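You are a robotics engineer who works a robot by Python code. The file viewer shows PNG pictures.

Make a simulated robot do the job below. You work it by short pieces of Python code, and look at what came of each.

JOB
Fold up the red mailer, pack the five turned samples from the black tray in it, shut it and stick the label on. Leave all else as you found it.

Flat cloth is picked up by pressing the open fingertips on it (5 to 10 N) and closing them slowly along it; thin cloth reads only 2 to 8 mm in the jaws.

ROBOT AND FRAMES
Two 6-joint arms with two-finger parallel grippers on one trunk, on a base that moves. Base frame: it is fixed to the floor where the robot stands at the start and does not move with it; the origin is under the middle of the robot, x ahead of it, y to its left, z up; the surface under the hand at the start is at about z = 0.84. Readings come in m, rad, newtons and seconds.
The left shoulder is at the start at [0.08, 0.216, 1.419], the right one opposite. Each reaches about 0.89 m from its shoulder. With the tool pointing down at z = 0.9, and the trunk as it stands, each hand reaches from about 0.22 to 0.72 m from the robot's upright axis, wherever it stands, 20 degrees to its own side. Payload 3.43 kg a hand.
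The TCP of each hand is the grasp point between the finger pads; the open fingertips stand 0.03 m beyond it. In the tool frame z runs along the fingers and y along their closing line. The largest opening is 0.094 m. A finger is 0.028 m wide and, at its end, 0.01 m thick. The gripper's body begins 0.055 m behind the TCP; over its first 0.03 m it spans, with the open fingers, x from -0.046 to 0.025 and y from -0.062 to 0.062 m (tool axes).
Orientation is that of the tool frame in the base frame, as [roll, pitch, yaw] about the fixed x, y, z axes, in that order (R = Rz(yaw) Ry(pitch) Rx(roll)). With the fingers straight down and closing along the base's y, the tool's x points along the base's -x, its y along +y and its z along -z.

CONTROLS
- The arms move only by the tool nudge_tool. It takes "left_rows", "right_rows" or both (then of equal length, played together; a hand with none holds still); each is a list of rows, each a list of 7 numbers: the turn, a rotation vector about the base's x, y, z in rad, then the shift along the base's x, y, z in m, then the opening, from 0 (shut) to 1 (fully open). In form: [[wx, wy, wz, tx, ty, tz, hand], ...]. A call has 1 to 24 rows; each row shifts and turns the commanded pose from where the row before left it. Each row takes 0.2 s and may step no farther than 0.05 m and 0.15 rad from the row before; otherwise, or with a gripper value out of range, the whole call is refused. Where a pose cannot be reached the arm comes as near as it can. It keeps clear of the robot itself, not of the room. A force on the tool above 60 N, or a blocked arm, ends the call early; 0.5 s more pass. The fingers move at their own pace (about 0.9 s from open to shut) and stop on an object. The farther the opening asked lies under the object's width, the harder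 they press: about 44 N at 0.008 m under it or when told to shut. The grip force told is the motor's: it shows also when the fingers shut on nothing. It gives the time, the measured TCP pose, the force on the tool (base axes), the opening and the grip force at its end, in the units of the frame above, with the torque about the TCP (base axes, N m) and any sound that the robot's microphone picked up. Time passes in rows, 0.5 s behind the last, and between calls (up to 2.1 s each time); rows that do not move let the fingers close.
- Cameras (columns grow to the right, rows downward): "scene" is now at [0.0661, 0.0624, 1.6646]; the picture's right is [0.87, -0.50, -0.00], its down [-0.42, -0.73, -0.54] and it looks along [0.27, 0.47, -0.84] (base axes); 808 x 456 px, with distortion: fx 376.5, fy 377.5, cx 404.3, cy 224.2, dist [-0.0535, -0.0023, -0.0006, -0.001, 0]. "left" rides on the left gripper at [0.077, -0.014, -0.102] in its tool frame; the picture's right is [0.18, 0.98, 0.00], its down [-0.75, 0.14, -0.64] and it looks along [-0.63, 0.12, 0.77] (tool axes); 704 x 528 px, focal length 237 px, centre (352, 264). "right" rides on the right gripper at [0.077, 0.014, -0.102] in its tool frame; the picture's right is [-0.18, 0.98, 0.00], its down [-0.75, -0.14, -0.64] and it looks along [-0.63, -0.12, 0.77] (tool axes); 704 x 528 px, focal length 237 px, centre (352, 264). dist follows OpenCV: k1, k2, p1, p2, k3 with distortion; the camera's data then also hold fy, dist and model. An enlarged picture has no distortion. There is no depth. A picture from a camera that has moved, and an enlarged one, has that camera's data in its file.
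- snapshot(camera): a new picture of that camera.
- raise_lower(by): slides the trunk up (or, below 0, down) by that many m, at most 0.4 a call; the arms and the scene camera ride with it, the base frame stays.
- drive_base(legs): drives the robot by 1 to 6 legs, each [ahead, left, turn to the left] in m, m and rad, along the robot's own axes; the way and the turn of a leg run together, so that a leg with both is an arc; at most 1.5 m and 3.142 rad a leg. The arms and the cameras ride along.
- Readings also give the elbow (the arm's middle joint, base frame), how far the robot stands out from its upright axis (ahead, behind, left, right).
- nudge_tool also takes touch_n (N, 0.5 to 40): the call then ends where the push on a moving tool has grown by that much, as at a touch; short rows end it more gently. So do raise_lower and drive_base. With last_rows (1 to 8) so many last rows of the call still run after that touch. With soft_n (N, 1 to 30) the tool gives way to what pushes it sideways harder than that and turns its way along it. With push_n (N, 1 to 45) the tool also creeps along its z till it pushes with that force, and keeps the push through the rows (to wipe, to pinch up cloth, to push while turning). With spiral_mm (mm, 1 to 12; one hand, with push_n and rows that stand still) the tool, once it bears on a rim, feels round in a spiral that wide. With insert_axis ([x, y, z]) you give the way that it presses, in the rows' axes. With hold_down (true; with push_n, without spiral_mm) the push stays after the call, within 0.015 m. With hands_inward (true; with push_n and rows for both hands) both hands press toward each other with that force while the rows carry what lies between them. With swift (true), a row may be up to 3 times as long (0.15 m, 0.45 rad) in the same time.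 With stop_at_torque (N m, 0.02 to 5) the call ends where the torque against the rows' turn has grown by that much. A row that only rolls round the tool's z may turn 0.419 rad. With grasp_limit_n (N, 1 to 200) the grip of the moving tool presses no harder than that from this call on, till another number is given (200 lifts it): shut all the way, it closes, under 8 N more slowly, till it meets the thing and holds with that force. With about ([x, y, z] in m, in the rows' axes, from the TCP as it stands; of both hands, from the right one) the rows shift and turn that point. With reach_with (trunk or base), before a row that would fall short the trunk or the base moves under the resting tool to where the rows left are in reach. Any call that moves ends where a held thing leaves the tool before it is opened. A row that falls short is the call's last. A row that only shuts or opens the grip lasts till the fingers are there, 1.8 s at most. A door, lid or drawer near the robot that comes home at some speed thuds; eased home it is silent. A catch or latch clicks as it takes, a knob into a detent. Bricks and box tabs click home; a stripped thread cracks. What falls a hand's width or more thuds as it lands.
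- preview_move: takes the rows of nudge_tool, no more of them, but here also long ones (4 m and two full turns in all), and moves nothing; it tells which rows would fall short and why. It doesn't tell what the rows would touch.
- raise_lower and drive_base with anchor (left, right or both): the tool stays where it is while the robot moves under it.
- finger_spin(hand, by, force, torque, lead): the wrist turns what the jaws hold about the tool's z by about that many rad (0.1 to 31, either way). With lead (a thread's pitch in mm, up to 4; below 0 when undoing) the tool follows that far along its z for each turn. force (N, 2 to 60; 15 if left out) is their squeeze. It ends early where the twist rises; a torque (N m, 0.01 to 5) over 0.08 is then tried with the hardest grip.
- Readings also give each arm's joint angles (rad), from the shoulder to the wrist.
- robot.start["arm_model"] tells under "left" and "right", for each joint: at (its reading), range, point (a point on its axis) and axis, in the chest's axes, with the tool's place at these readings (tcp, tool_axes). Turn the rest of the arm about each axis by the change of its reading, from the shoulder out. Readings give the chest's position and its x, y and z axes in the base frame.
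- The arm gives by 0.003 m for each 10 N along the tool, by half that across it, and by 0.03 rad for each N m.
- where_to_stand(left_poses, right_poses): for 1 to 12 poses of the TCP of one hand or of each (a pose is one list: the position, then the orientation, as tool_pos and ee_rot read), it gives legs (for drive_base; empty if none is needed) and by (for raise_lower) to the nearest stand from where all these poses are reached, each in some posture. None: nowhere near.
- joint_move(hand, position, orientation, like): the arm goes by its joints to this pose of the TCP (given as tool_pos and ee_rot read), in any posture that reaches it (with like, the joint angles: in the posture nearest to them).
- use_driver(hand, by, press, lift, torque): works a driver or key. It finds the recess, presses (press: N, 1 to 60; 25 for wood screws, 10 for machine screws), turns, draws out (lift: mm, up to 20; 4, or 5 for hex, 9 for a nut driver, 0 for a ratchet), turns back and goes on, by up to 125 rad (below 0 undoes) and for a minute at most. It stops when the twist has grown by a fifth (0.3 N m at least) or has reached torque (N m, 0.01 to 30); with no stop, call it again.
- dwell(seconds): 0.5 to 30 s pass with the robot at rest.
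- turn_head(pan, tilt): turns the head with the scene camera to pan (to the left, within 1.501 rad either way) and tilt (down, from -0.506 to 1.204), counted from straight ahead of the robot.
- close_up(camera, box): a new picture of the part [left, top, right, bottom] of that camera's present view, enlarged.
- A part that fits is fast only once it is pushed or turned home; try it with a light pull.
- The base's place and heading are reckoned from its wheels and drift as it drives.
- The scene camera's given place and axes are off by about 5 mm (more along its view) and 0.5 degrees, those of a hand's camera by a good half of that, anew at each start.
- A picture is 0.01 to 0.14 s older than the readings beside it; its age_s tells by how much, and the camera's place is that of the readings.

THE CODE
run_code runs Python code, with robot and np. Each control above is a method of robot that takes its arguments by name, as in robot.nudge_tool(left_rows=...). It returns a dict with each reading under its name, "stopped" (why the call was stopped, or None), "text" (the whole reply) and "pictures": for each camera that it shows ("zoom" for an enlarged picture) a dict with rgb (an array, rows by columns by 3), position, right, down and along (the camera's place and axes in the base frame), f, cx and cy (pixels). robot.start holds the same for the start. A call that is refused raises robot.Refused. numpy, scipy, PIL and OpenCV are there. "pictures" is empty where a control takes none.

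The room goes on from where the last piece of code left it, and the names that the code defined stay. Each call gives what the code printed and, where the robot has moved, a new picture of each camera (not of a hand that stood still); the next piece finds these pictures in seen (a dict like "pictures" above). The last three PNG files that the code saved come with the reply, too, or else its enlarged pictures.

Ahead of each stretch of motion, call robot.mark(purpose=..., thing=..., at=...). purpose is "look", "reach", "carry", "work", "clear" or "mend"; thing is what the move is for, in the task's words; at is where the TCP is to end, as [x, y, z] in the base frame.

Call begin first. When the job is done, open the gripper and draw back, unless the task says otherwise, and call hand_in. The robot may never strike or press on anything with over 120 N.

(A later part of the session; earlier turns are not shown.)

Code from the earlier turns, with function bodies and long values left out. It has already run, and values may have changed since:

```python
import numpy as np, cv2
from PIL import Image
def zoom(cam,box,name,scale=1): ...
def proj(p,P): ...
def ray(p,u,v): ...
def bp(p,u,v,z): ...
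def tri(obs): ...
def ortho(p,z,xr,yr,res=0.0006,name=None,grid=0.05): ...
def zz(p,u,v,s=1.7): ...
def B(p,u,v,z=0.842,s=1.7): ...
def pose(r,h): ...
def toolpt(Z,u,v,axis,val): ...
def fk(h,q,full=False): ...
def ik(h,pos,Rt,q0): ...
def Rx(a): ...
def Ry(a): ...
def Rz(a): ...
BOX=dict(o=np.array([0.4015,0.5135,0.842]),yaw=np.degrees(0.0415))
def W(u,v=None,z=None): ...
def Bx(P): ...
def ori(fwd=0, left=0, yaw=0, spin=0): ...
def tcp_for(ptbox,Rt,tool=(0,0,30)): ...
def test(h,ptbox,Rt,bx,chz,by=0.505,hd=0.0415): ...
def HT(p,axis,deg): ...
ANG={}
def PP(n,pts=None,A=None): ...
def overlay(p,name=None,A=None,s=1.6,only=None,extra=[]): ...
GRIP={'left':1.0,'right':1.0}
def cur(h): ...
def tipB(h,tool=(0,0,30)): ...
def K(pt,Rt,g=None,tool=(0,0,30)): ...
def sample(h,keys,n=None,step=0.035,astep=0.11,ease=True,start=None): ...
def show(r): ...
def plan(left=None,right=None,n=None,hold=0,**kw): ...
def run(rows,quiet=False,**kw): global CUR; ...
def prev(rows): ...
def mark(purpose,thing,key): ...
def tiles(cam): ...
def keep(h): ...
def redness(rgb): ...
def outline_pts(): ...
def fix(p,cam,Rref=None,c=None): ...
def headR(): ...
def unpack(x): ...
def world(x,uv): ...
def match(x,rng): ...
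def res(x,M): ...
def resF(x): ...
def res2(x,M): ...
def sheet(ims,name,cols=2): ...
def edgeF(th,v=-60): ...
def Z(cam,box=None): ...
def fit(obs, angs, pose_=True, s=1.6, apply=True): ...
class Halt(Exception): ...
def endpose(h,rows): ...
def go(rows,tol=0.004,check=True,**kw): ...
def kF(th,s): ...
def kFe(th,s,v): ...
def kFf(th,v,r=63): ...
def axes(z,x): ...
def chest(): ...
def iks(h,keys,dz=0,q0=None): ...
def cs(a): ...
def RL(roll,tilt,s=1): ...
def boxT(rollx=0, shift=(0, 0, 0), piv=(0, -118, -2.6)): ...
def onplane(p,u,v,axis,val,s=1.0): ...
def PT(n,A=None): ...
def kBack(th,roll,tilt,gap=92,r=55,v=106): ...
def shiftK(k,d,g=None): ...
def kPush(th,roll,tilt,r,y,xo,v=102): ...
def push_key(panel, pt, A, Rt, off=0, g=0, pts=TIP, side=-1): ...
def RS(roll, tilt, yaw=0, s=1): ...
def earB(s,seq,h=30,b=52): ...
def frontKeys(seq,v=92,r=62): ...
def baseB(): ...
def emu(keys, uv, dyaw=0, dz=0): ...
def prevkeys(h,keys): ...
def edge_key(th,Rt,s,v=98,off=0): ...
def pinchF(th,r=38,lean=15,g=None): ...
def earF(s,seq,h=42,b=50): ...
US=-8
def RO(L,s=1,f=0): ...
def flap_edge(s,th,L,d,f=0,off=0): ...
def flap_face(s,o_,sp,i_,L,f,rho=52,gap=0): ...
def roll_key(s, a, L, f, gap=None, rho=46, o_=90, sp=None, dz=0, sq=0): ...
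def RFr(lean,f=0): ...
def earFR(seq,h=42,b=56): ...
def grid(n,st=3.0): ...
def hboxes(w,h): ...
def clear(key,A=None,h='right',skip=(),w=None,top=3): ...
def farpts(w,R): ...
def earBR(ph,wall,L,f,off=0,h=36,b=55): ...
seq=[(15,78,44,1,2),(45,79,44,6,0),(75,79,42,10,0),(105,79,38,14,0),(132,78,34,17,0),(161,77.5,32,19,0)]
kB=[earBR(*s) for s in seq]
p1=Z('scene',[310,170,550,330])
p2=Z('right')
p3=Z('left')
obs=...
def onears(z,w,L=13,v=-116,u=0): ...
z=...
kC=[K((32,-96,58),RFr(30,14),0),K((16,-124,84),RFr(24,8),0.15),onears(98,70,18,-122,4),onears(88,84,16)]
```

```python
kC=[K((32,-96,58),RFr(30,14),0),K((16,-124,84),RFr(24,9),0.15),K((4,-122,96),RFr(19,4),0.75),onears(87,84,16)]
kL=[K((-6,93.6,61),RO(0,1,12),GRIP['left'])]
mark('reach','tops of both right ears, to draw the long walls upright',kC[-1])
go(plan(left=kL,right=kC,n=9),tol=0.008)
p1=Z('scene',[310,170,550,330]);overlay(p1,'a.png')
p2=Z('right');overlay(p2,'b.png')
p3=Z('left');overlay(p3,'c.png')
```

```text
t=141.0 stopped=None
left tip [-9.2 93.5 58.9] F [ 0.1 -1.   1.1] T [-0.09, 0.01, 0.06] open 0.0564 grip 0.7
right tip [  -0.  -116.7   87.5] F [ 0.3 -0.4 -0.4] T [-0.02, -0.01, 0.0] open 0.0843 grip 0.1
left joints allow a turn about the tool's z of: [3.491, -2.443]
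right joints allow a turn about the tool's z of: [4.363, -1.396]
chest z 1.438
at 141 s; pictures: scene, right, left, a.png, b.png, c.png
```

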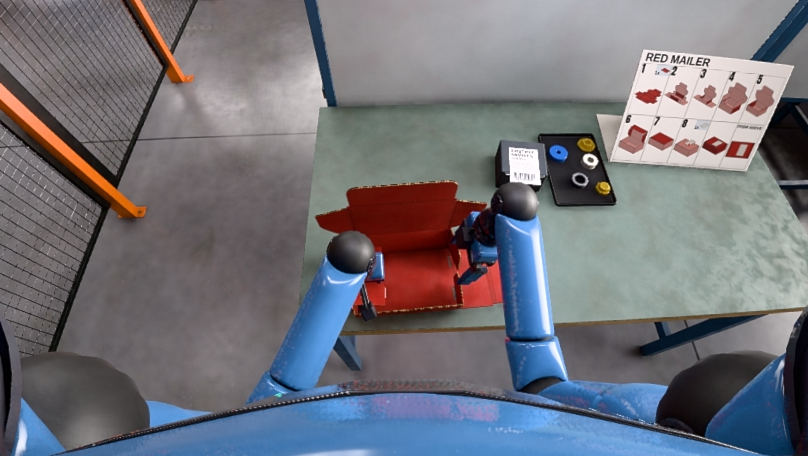

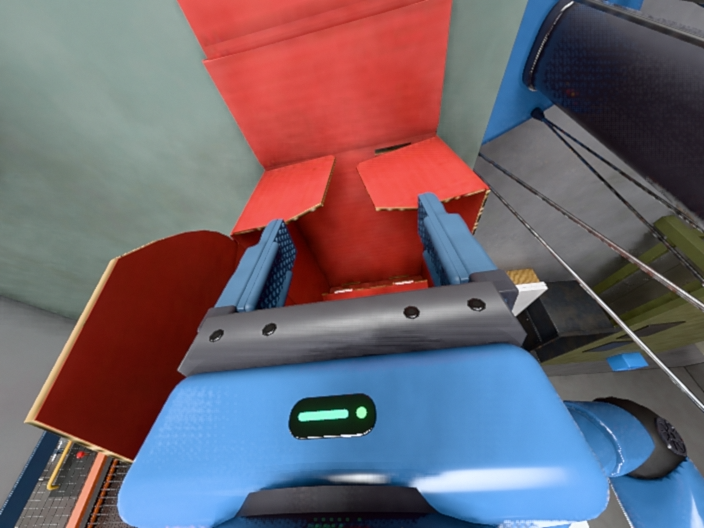

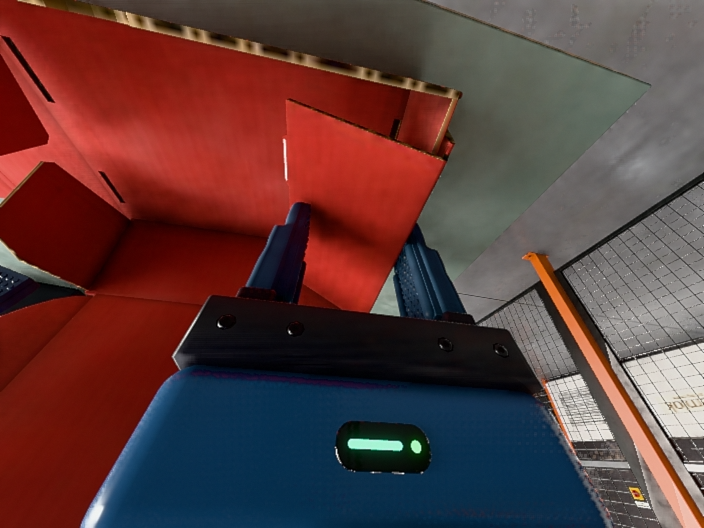

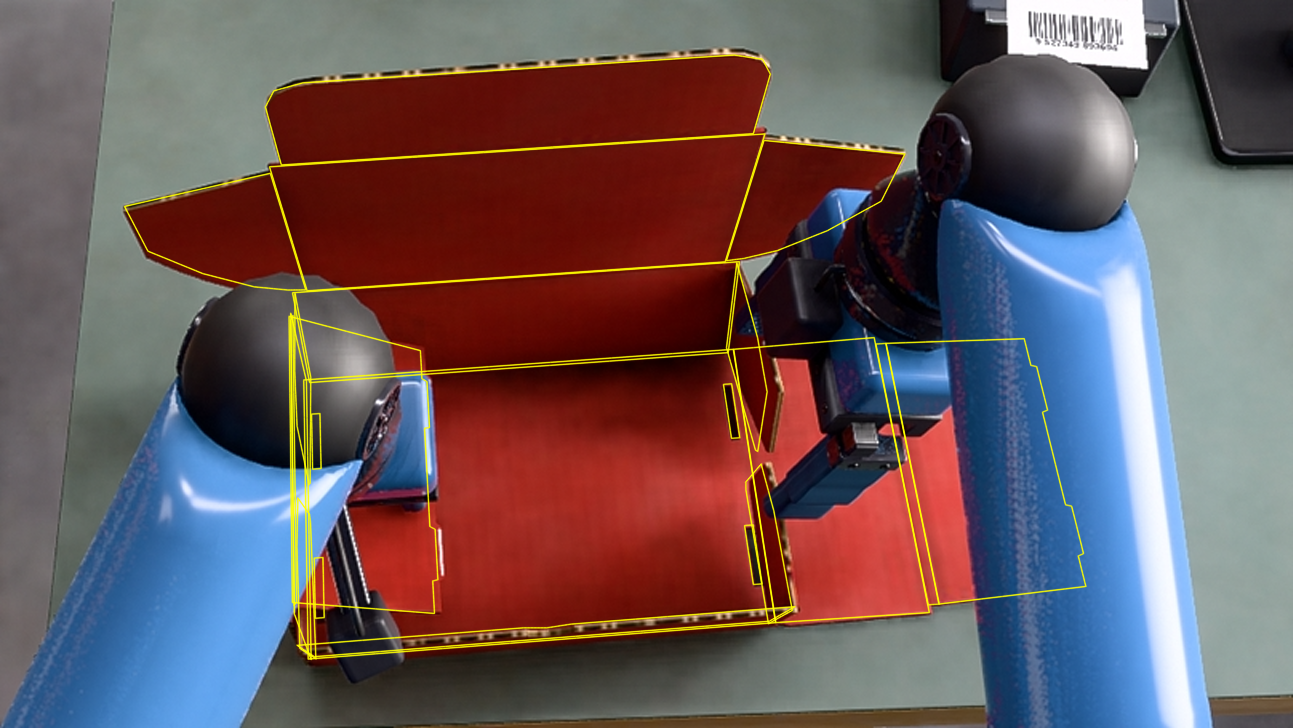

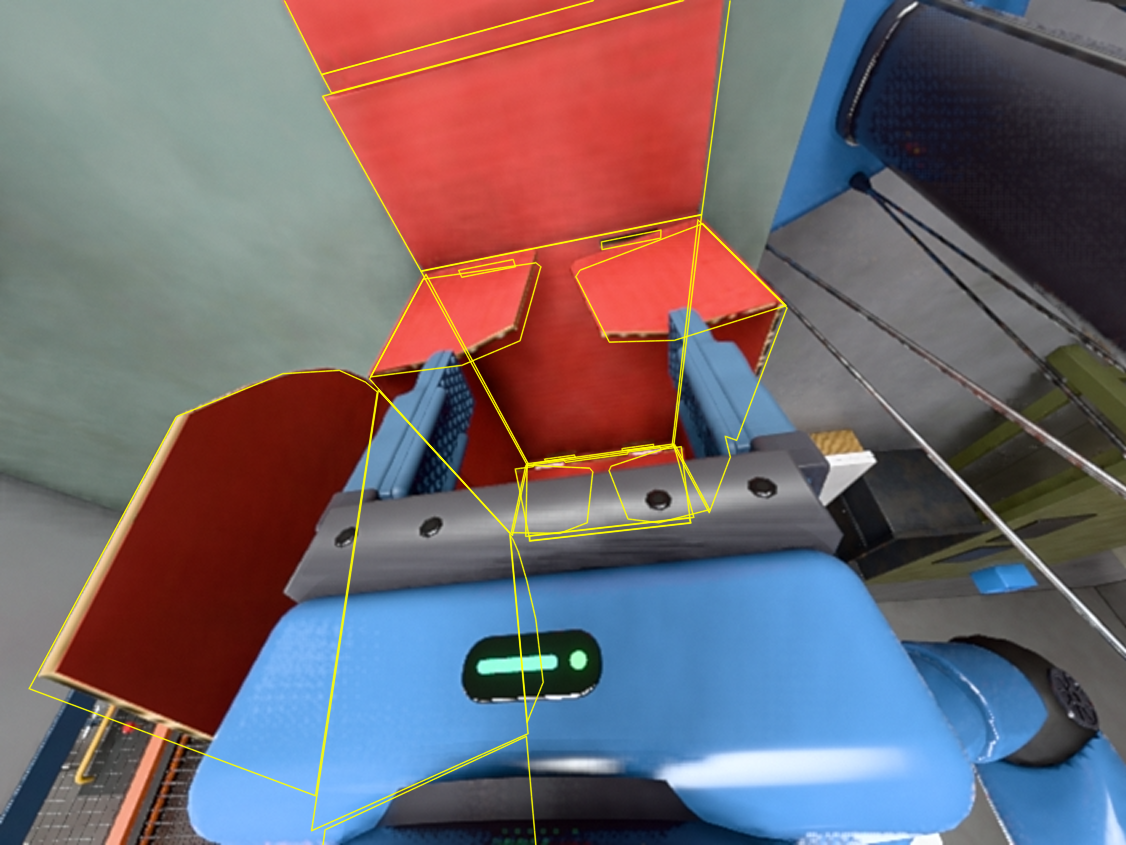

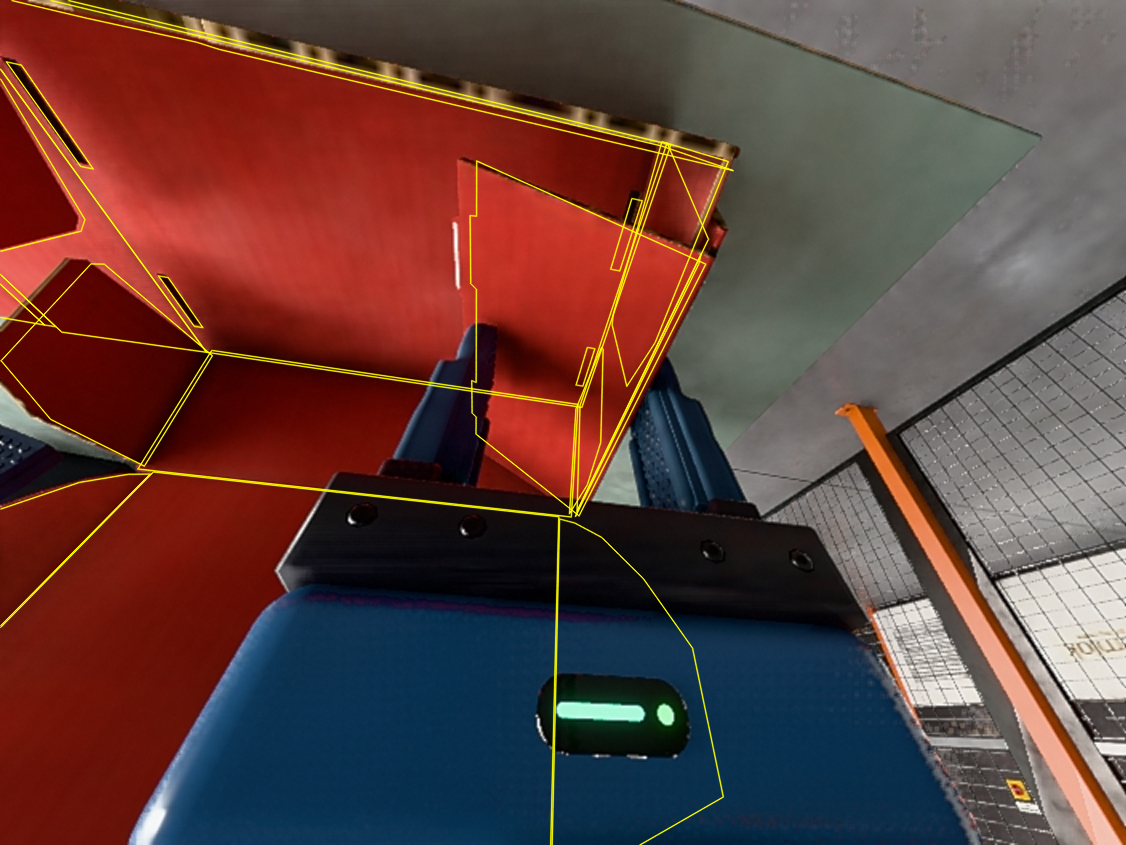

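```python
ANG['eBR']=80;ANG['eFR']=91
k=onears(73,84,16,-119);mark('work','draw the long walls upright by the right ears',k)
d=Rz(BOX['yaw'])@np.array([0,-0.002,0])
g=GRIP['right']
r=run({'right_rows':[[0,0,0,d[0],d[1],-0.004,g]]+[[0,0,0,0,0,-0.003,g]]*4},touch_n=6)
if r['stopped'] and 76<tipB('right')[2]<84:
    r=run({'right_rows':[[0,0,0,0,0,-0.003,g]]+[[0,0,0,0,0,-0.0013,(84-4.6*i)/93.9] for i in range(1,7)]})
p1=Z('scene',[310,170,550,330]);overlay(p1,'a.png')
p2=Z('right');overlay(p2,'b.png')
p3=Z('left');overlay(p3,'c.png')
```

```text
t=142.6 stopped=stopped in row 5 (right hand): the force on the tool changed by as much as was asked; the commanded pose now lies on the row's line, as far along as the tool got
left tip [-9.3 93.6 59. ] F [0.3 0.3 1.4] T [-0.01, -0.03, 0.01] open 0.0557 grip 0.5
right tip [   1.8 -118.7   77.9] F [ 0.5 -0.1  0.9] T [0.0, -0.06, 0.0] open 0.0843 grip 0.3
right joints allow a turn about the tool's z of: [4.363, -1.396]
stopped in row 5 (right hand): the force on the tool changed by as much as was asked; the commanded pose now lies on the row's line, as far along as the tool got
chest z 1.437
t=144.2 stopped=None
left tip [-9.3 94.4 58.4] F [ 0.4 -0.   2.2] T [-0.06, 0.02, 0.05] open 0.0557 grip 0.9
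right tip [  -0.7 -118.9   71.6] F [ 0.5 -0.5  9.4] T [0.1, 0.03, -0.03] open 0.0561 grip 0.0
right joints allow a turn about the tool's z of: [4.363, -1.396]
chest z 1.438
at 144 s; pictures: scene, right, a.png, b.png, c.png
```

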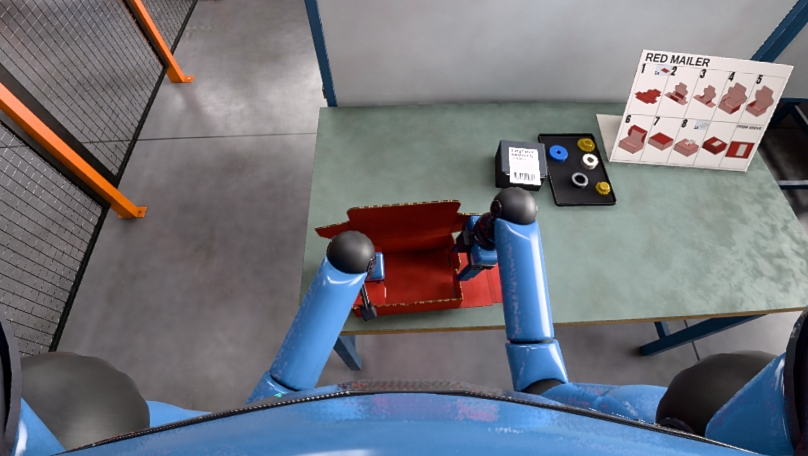

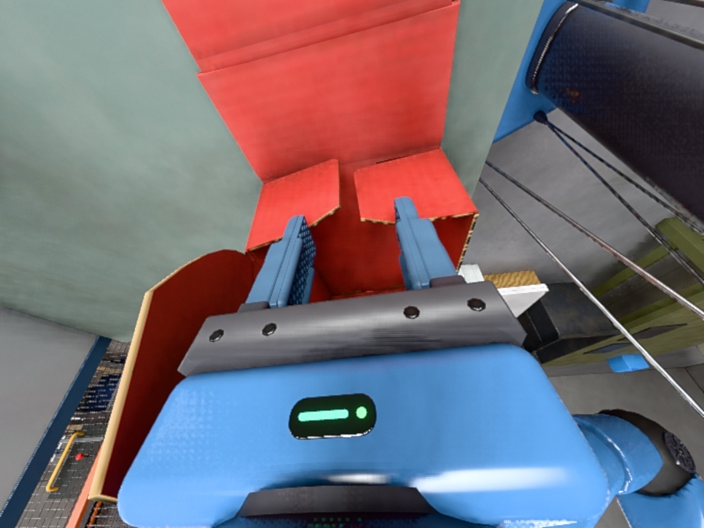

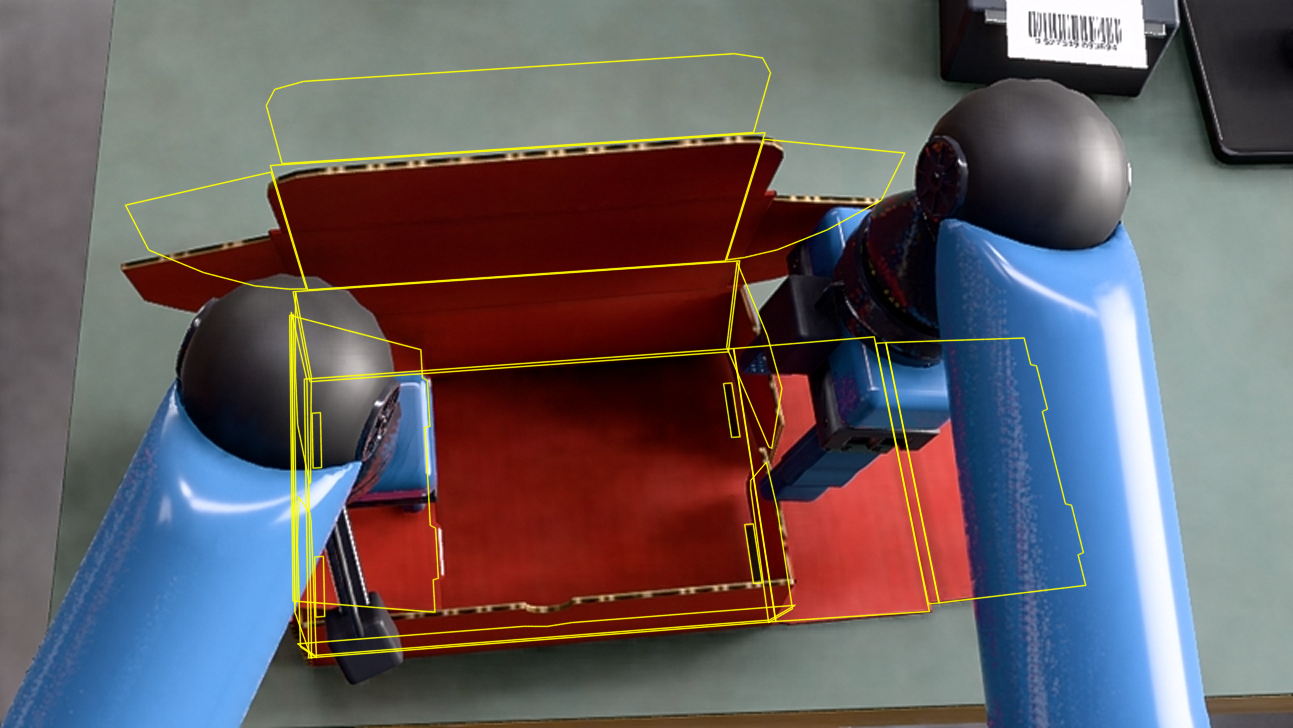

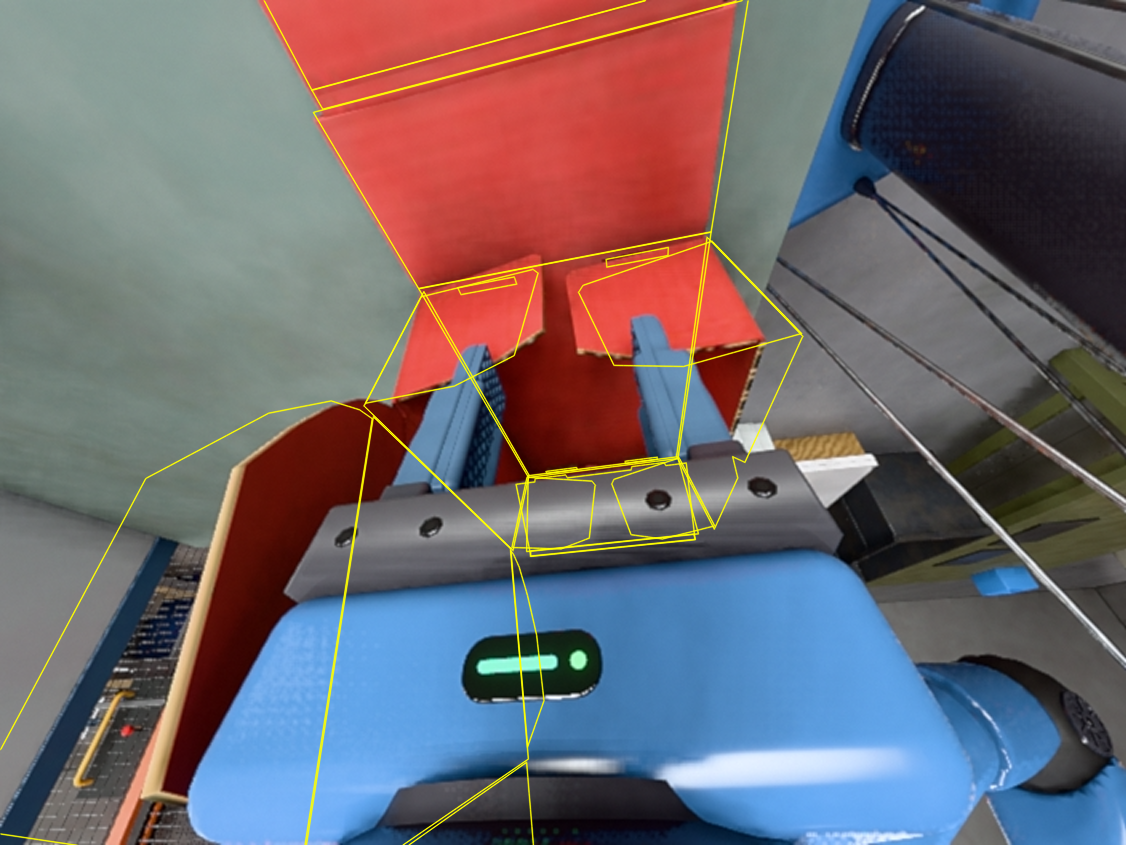

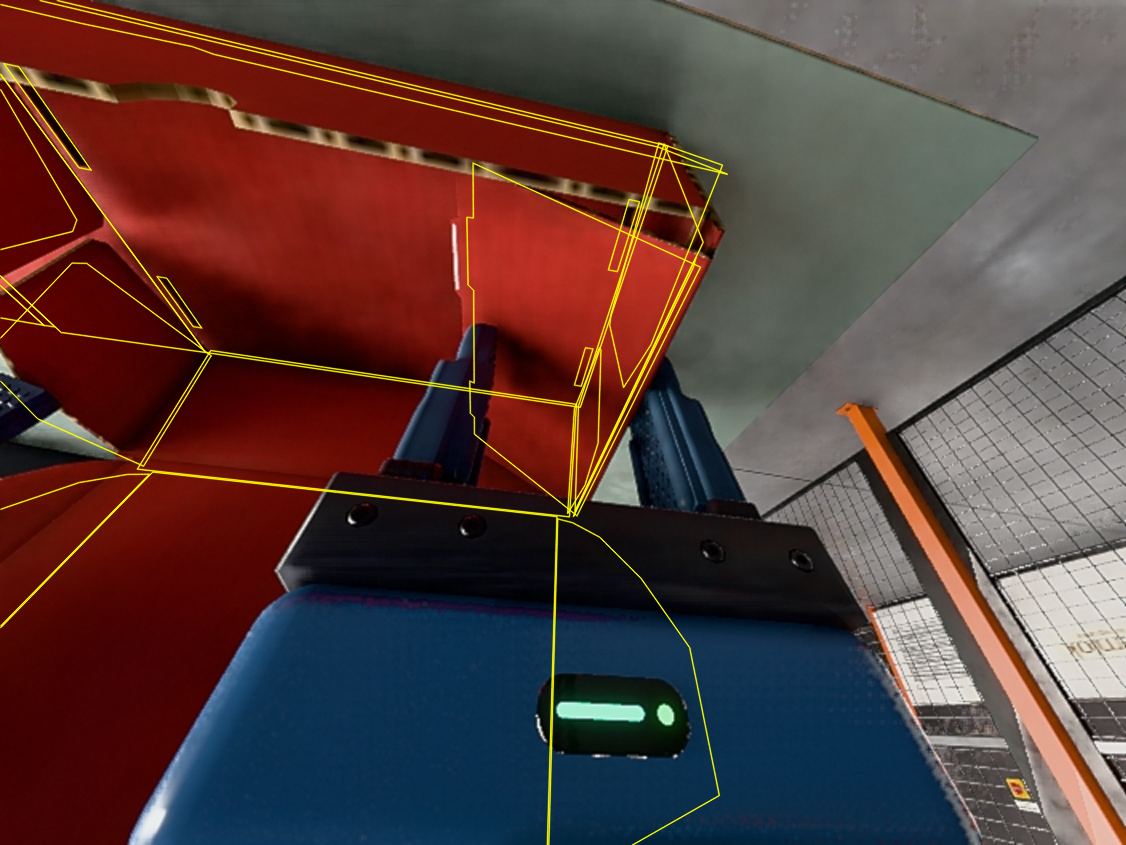

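```python
ANG.update(front=88,back=88,lid=20,oL=90)
def rk(s,a,f,u,rho,gap=None,L=0,dv=0):
    global US
    US=u;k=roll_key(s,a,L,f,gap,rho);US=-8
    return (k[0]+Rz(BOX['yaw'])@[0,s*dv/1000,0],k[1],k[2])
def straddle(s,u,zlow,f,gap,v=115.3):
    R=RO(0,s,f);Rb=Rz(BOX['yaw']).T@R
    return K((u,s*v,zlow-(Rb@[14,0,0])[2]),R,gap/93.9)
kR=[rk(1,135,15,-3,55),rk(1,150,18,4,56),rk(1,165,21,11,57),straddle(1,17,21,24,11)]
for a,k in zip((135,150,165,180),kR):
    print(a,np.round(Bx(k[0]+k[1]@[0,0,.03]),1),round(k[2]*93.9,1),clear(k,{'sL':min(a/2,70),'iL':a-min(a/2,70)},'left',top=5))
k=straddle(1,17,5.5,24,12.5);print(clear(k,{'sL':90,'iL':90},'left',top=9))
iks('left',kR+[k])
rR=plan(left=kR,n=10,ease=False,hold=2);prev(rR);print(np.round(np.array(rR['left_rows'])[:,6]*93.9,1))
```

```text
135 [-2.9 97.5 44.6] 49.0 [(0.4, 'iL', 'f-tip'), (0.7, 'oL', 'f+'), (0.7, 'sL', 'f+'), (3.4, 'eFL', 'f+'), (5.4, 'eBL', 'f+tip')]
150 [  4.2 102.7  34.7] 38.5 [(-0.1, 'iL', 'f-tip'), (0.7, 'oL', 'f+'), (0.7, 'sL', 'f+'), (3.4, 'eFL', 'f+'), (4.2, 'eBL', 'f+')]
165 [ 11.2 108.7  27.8] 26.5 [(0.7, 'oL', 'f+'), (0.7, 'sL', 'f+'), (1.1, 'iL', 'f-tip'), (3.4, 'eBL', 'f+'), (3.4, 'eFL', 'f+')]
180 [ 17.  115.3  26.7] 11.0 [(-0.5, 'oL', 'f+'), (-0.5, 'sL', 'f+'), (-0.3, 'iL', 'f-'), (2.2, 'eBL', 'f+'), (2.2, 'eFL', 'f+')]
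[(0.1, 'iL', 'f-'), (0.1, 'sL', 'f-'), (0.2, 'oL', 'f+'), (2.9, 'eBL', 'f+'), (2.9, 'eFL', 'f+'), (5.6, 'base', 'f-tip'), (8.1, 'table', 'f+tip'), (15.1, 'front', 'cam'), (41.8, 'dL', 'motor')]
   left [-11.  98.  74.] [-0.45 -0.16  0.    1.98 -0.13 -1.59  0.51] 0.0
   left [ -5. 103.  63.] [-0.44 -0.18  0.    1.95 -0.15 -1.5   0.51] 0.0
   left [  0. 109.  56.] [-0.43 -0.2   0.    1.94 -0.18 -1.41  0.51] 0.0
   left [  5. 115.  54.] [-0.42 -0.23  0.    1.94 -0.2  -1.35  0.51] 0.0
   left [  5. 115.  39.] [-0.42 -0.23  0.    1.89 -0.2  -1.3   0.52] 0.0
12 rows: every row is in reach
[53.3 50.6 47.4 43.  38.7 33.8 28.9 23.3 17.2 11.  11.  11. ]
at 144 s; pictures: scene
```

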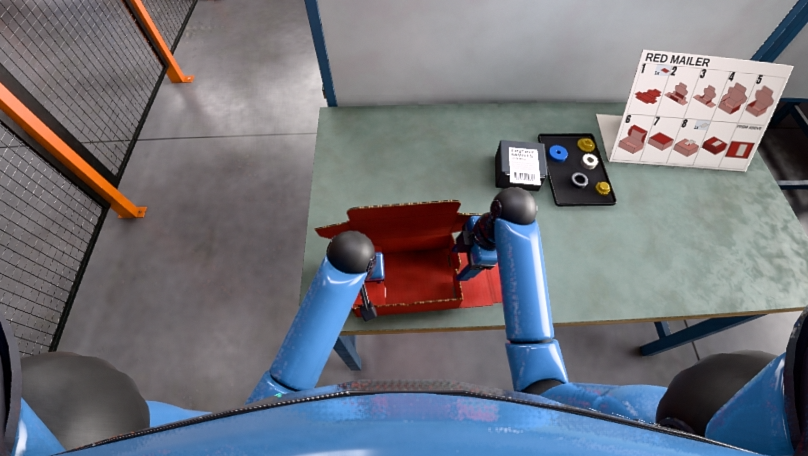

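```python
kR=[rk(1,135,15,-2,55),rk(1,150,18,6,56),rk(1,165,21,14,57),straddle(1,22,21,24,11)]
rR=plan(left=kR,n=8,ease=False,hold=3)
mark('work','roll the left wall of the red mailer over the ears',kR[-1])
try: go(rR,tol=0.008,touch_n=20,grasp_limit_n=22)
except Halt as e: print('HALT',e)
ANG.update(sL=70,iL=110)
p1=Z('scene',[310,170,550,330]);overlay(p1,'a.png')
p3=Z('left');overlay(p3,'c.png')
z=Z('left',[280,20,480,220]);Image.fromarray(z['rgb']).save('b.png')
```

```text
t=147.1 stopped=None
left tip [ 21.7 113.2  27. ] F [-2.7 -2.3  2.5] T [-0.25, 0.23, -0.24] open 0.0148 grip 15.0
right tip [  -0.8 -119.    71.4] F [ 0.2 -0.1  9.3] T [0.03, 0.04, -0.05] open 0.0567 grip 0.1
left joints allow a turn about the tool's z of: [3.491, -2.443]
chest z 1.438
at 148 s; pictures: scene, left, a.png, c.png, b.png
```

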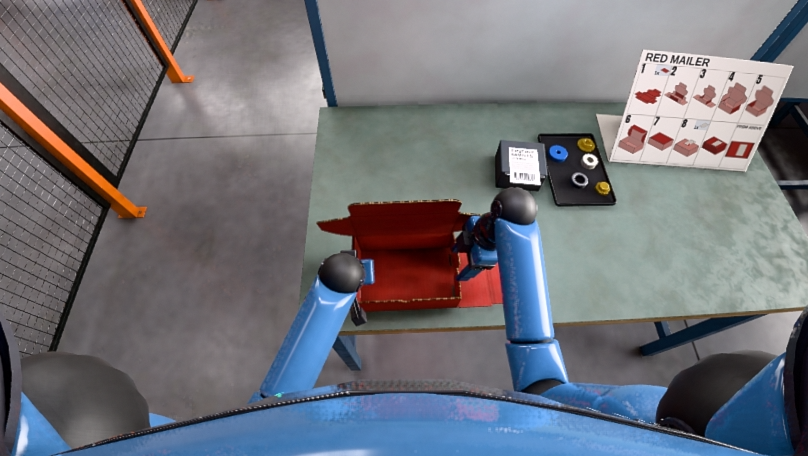

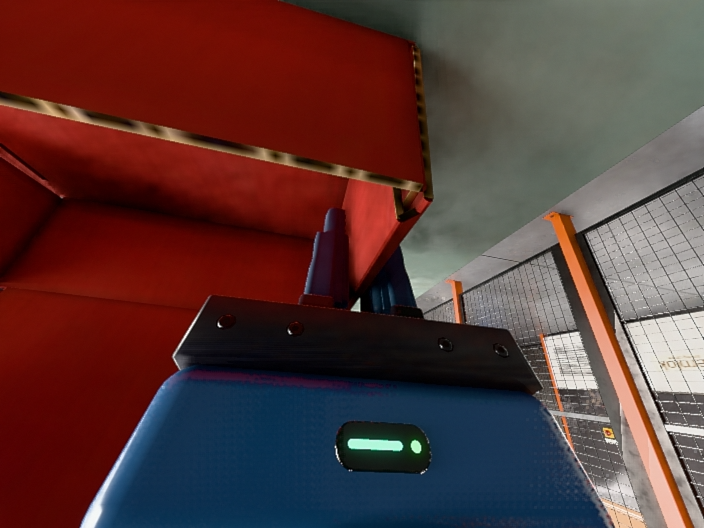

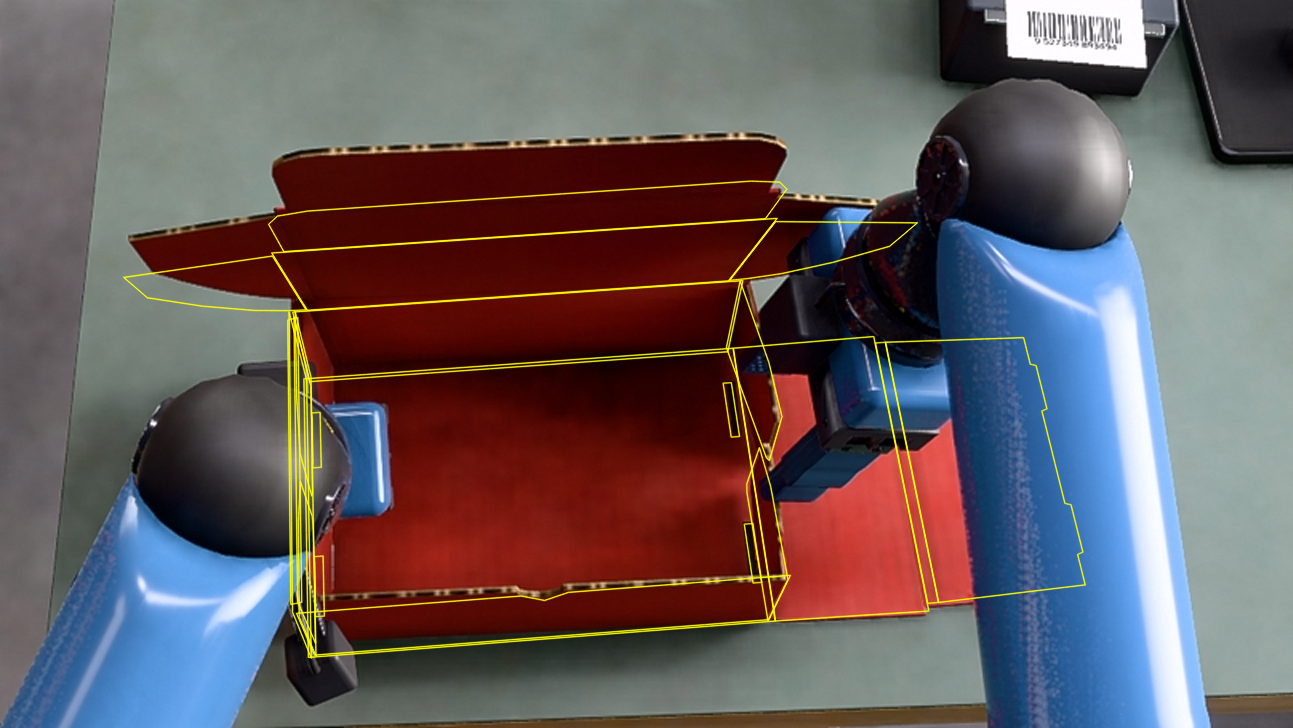

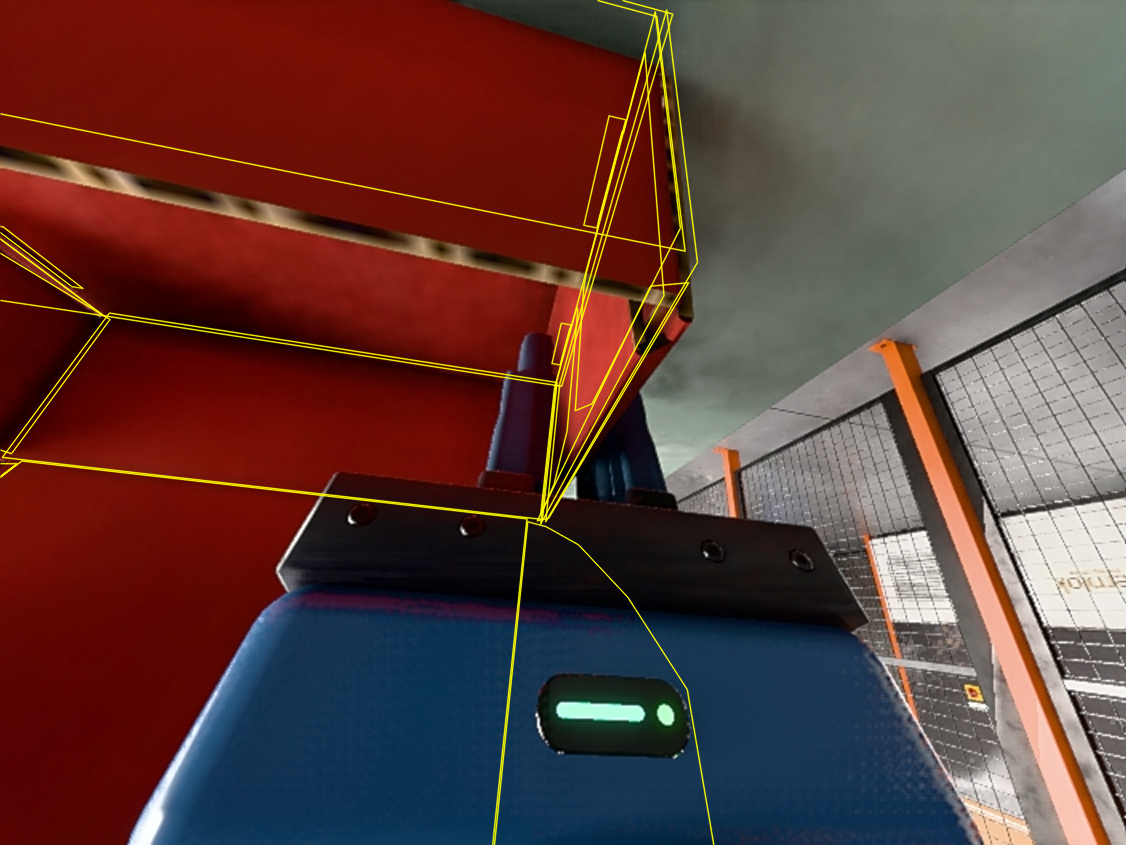

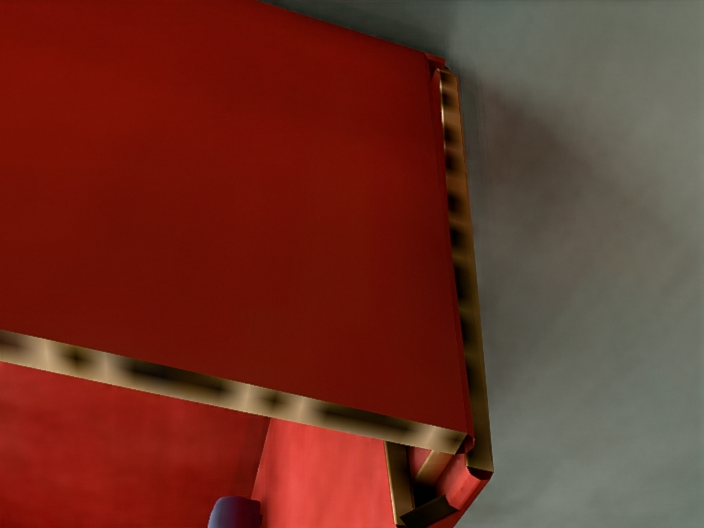

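```python
z1=Z('left',[370,160,460,250]);Image.fromarray(z1['rgb']).save('b.png')
z2=Z('scene',[340,225,400,325]);Image.fromarray(z2['rgb']).save('c.png')
obs=[(p3,677,300,'front',(-154.5,115,0)),(p3,660,66,'base',(-77,116,-2.6)),(p3,692,321,'oL',(-78,196.5,-2.6)),(p3,103,315,'base',(77,-116,0)),
     (p1,130,238,'dL',(272.5,175.8,0)),(p1,545,597,'front',(-144,0,-1.3)),(p1,790,578,'front',(-154.5,-115,-1.3)),(p1,770,620,'base',(-77,-118,-1.3)),(p1,929,611,'oR',(-78,-196.5,0)),(p1,292,298,'back',(154.5,115,-1.3)),(p1,745,282,'back',(154.5,-115,-1.3))]
fit(obs,['front','oL','back','lid'],apply=True)
overlay(p3,'a.png');print(BOX,tipB('left'),tipB('right'))
```

```text
shift [ 5.1  -0.04 -1.67] {'front': np.float64(86.6), 'oL': np.float64(90.3), 'back': np.float64(90.3), 'lid': np.float64(12.2)} res [1.  1.9 0.7 1.  0.8 2.4 1.6 0.9 1.9 3.  1.8]
{'o': array([0.41484707, 0.55383204, 0.844     ]), 'yaw': np.float64(5.003439609137144)} [ 13.3 114.3  27. ] [  -2.4 -118.5   71.4]
at 148 s; pictures: b.png, c.png, a.png
```

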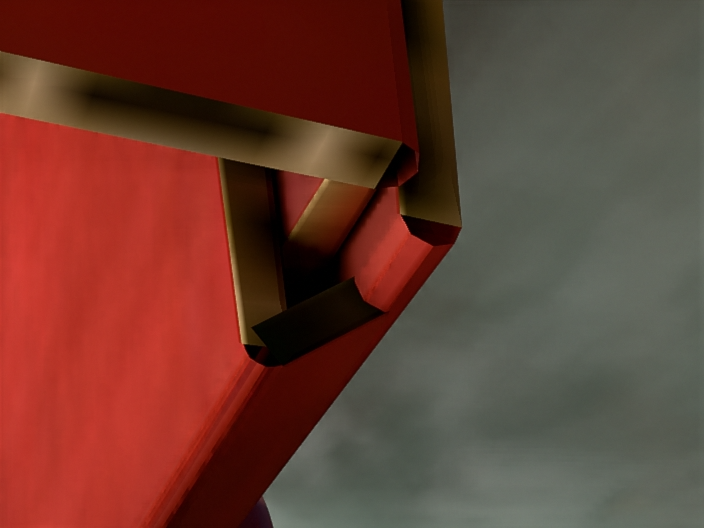

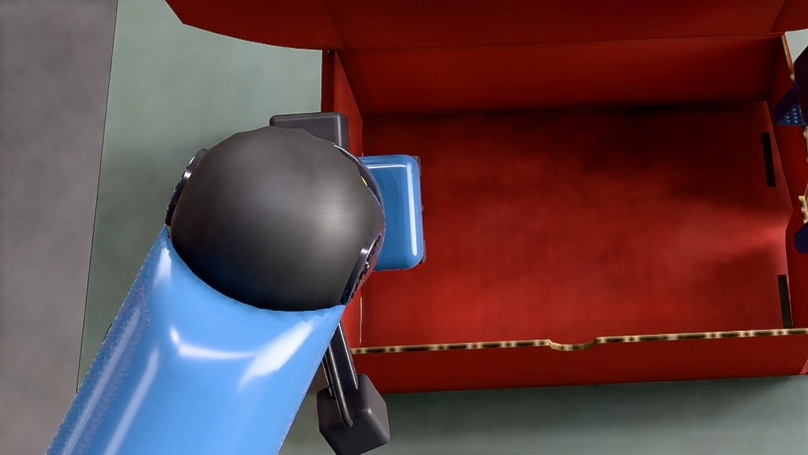

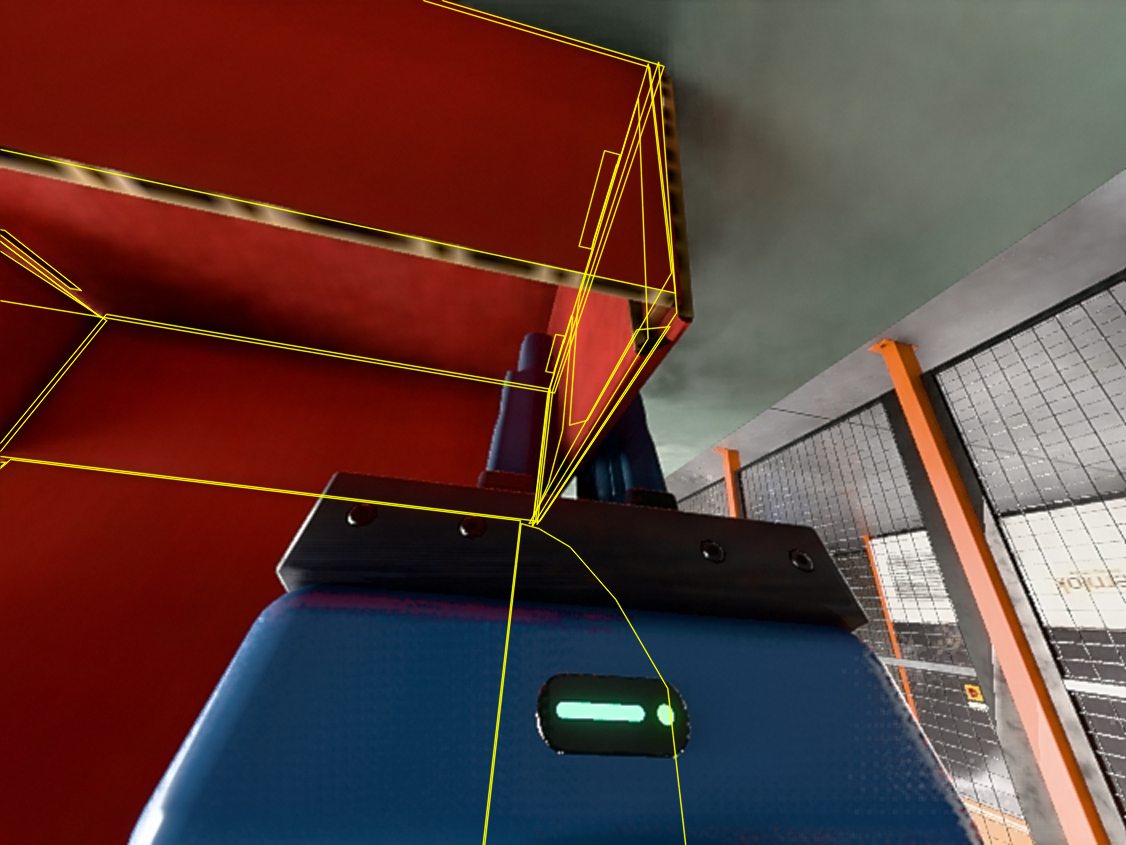

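```python
k1=straddle(1,16,19,24,18.5,114.6);k2=straddle(1,20,1,24,18.5,114.8)
mark('work','press the left wall tabs of the red mailer into their slots',straddle(1,20,5.5,24,12))
r1=sample('left',[k1],n=1,ease=False)+sample('left',[k2],n=5,ease=False,start=k1[:2])
for r_ in r1: r_[6]=18.5/93.9
r=run({'left_rows':r1},touch_n=12)
print('low corner',tipB('left',(14,0,30)),'palm edge',tipB('left',(25,0,-55)))
z1=Z('left',[340,130,480,270]);Image.fromarray(z1['rgb']).save('b.png')
```

```text
t=149.7 stopped=stopped in row 6 (left hand): the force on the tool changed by as much as was asked; the commanded pose now lies on the row's line, as far along as the tool got
left tip [ 19.8 115.4  13. ] F [ 0.4 -0.7  2.1] T [-0.09, 0.13, -0.02] open 0.0189 grip 1.0
right tip [-1.000e-01 -1.178e+02  7.120e+01] F [ 0.3 -0.1  2.4] T [0.0, -0.05, 0.0] open 0.0567 grip 0.0
left joints allow a turn about the tool's z of: [3.491, -2.443]
stopped in row 6 (left hand): the force on the tool changed by as much as was asked; the commanded pose now lies on the row's line, as far along as the tool got
chest z 1.437
low corner [  7.  115.4   7.3] palm edge [-37.6 114.6  80.5]
at 150 s; pictures: scene, left, b.png
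```

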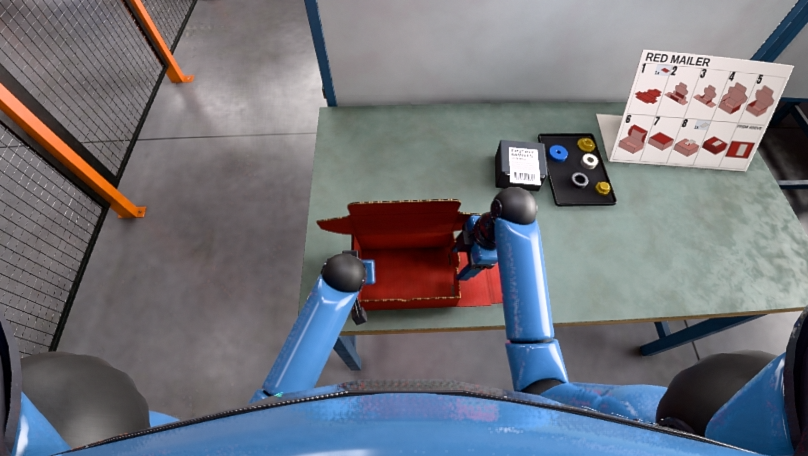

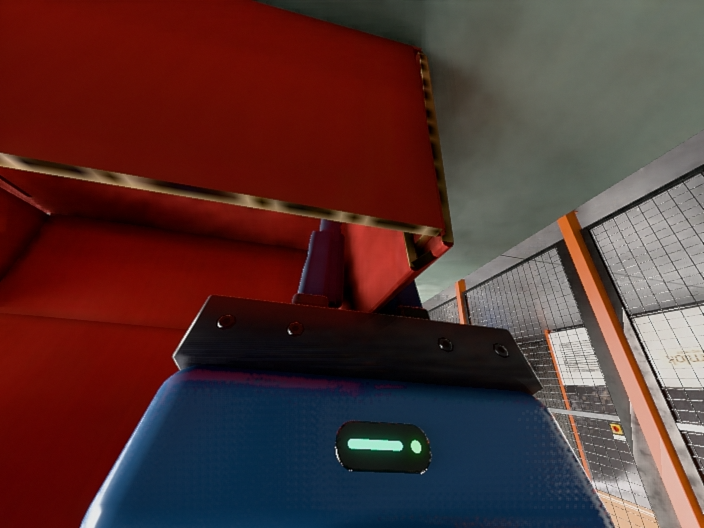

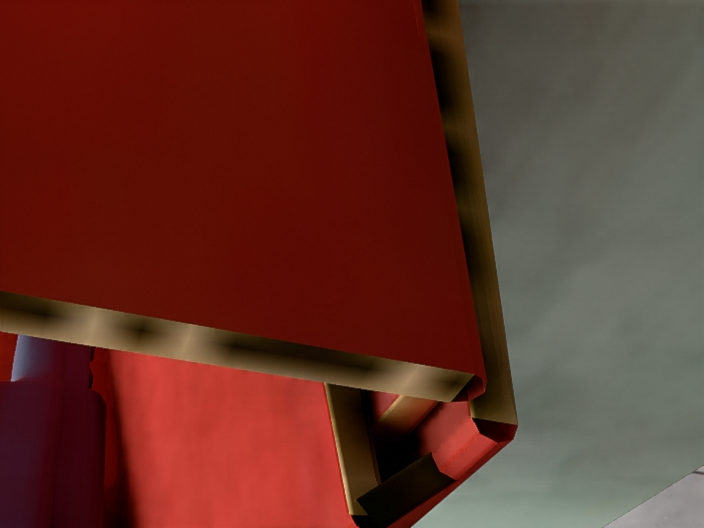

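```python
r=run({'left_rows':[[0,0,0,0,0,0,8/93.9]]*7},push_n=30,insert_axis=[0,0,-1],grasp_limit_n=20)
print('low corner',tipB('left',(14,0,30)),'palm edge',tipB('left',(25,0,-55)))
z1=Z('left',[350,160,490,300]);Image.fromarray(z1['rgb']).save('b.png')
z2=Z('scene',[340,225,400,325]);Image.fromarray(z2['rgb']).save('c.png')
```

```text
t=151.9 stopped=None
left tip [ 18.6 118.4  10.6] F [-1.4 10.5 29.4] T [-0.37, 0.78, -0.23] open 0.0132 grip 18.8
right tip [  -1.7 -118.1   69.8] F [ 0.1 -1.1  1.1] T [-0.01, -0.03, 0.01] open 0.0567 grip 0.1
left joints allow a turn about the tool's z of: [3.491, -2.443]
chest z 1.437
low corner [  5.8 118.3   5. ] palm edge [-38.2 117.9  78.6]
at 152 s; pictures: scene, left, b.png, c.png
```

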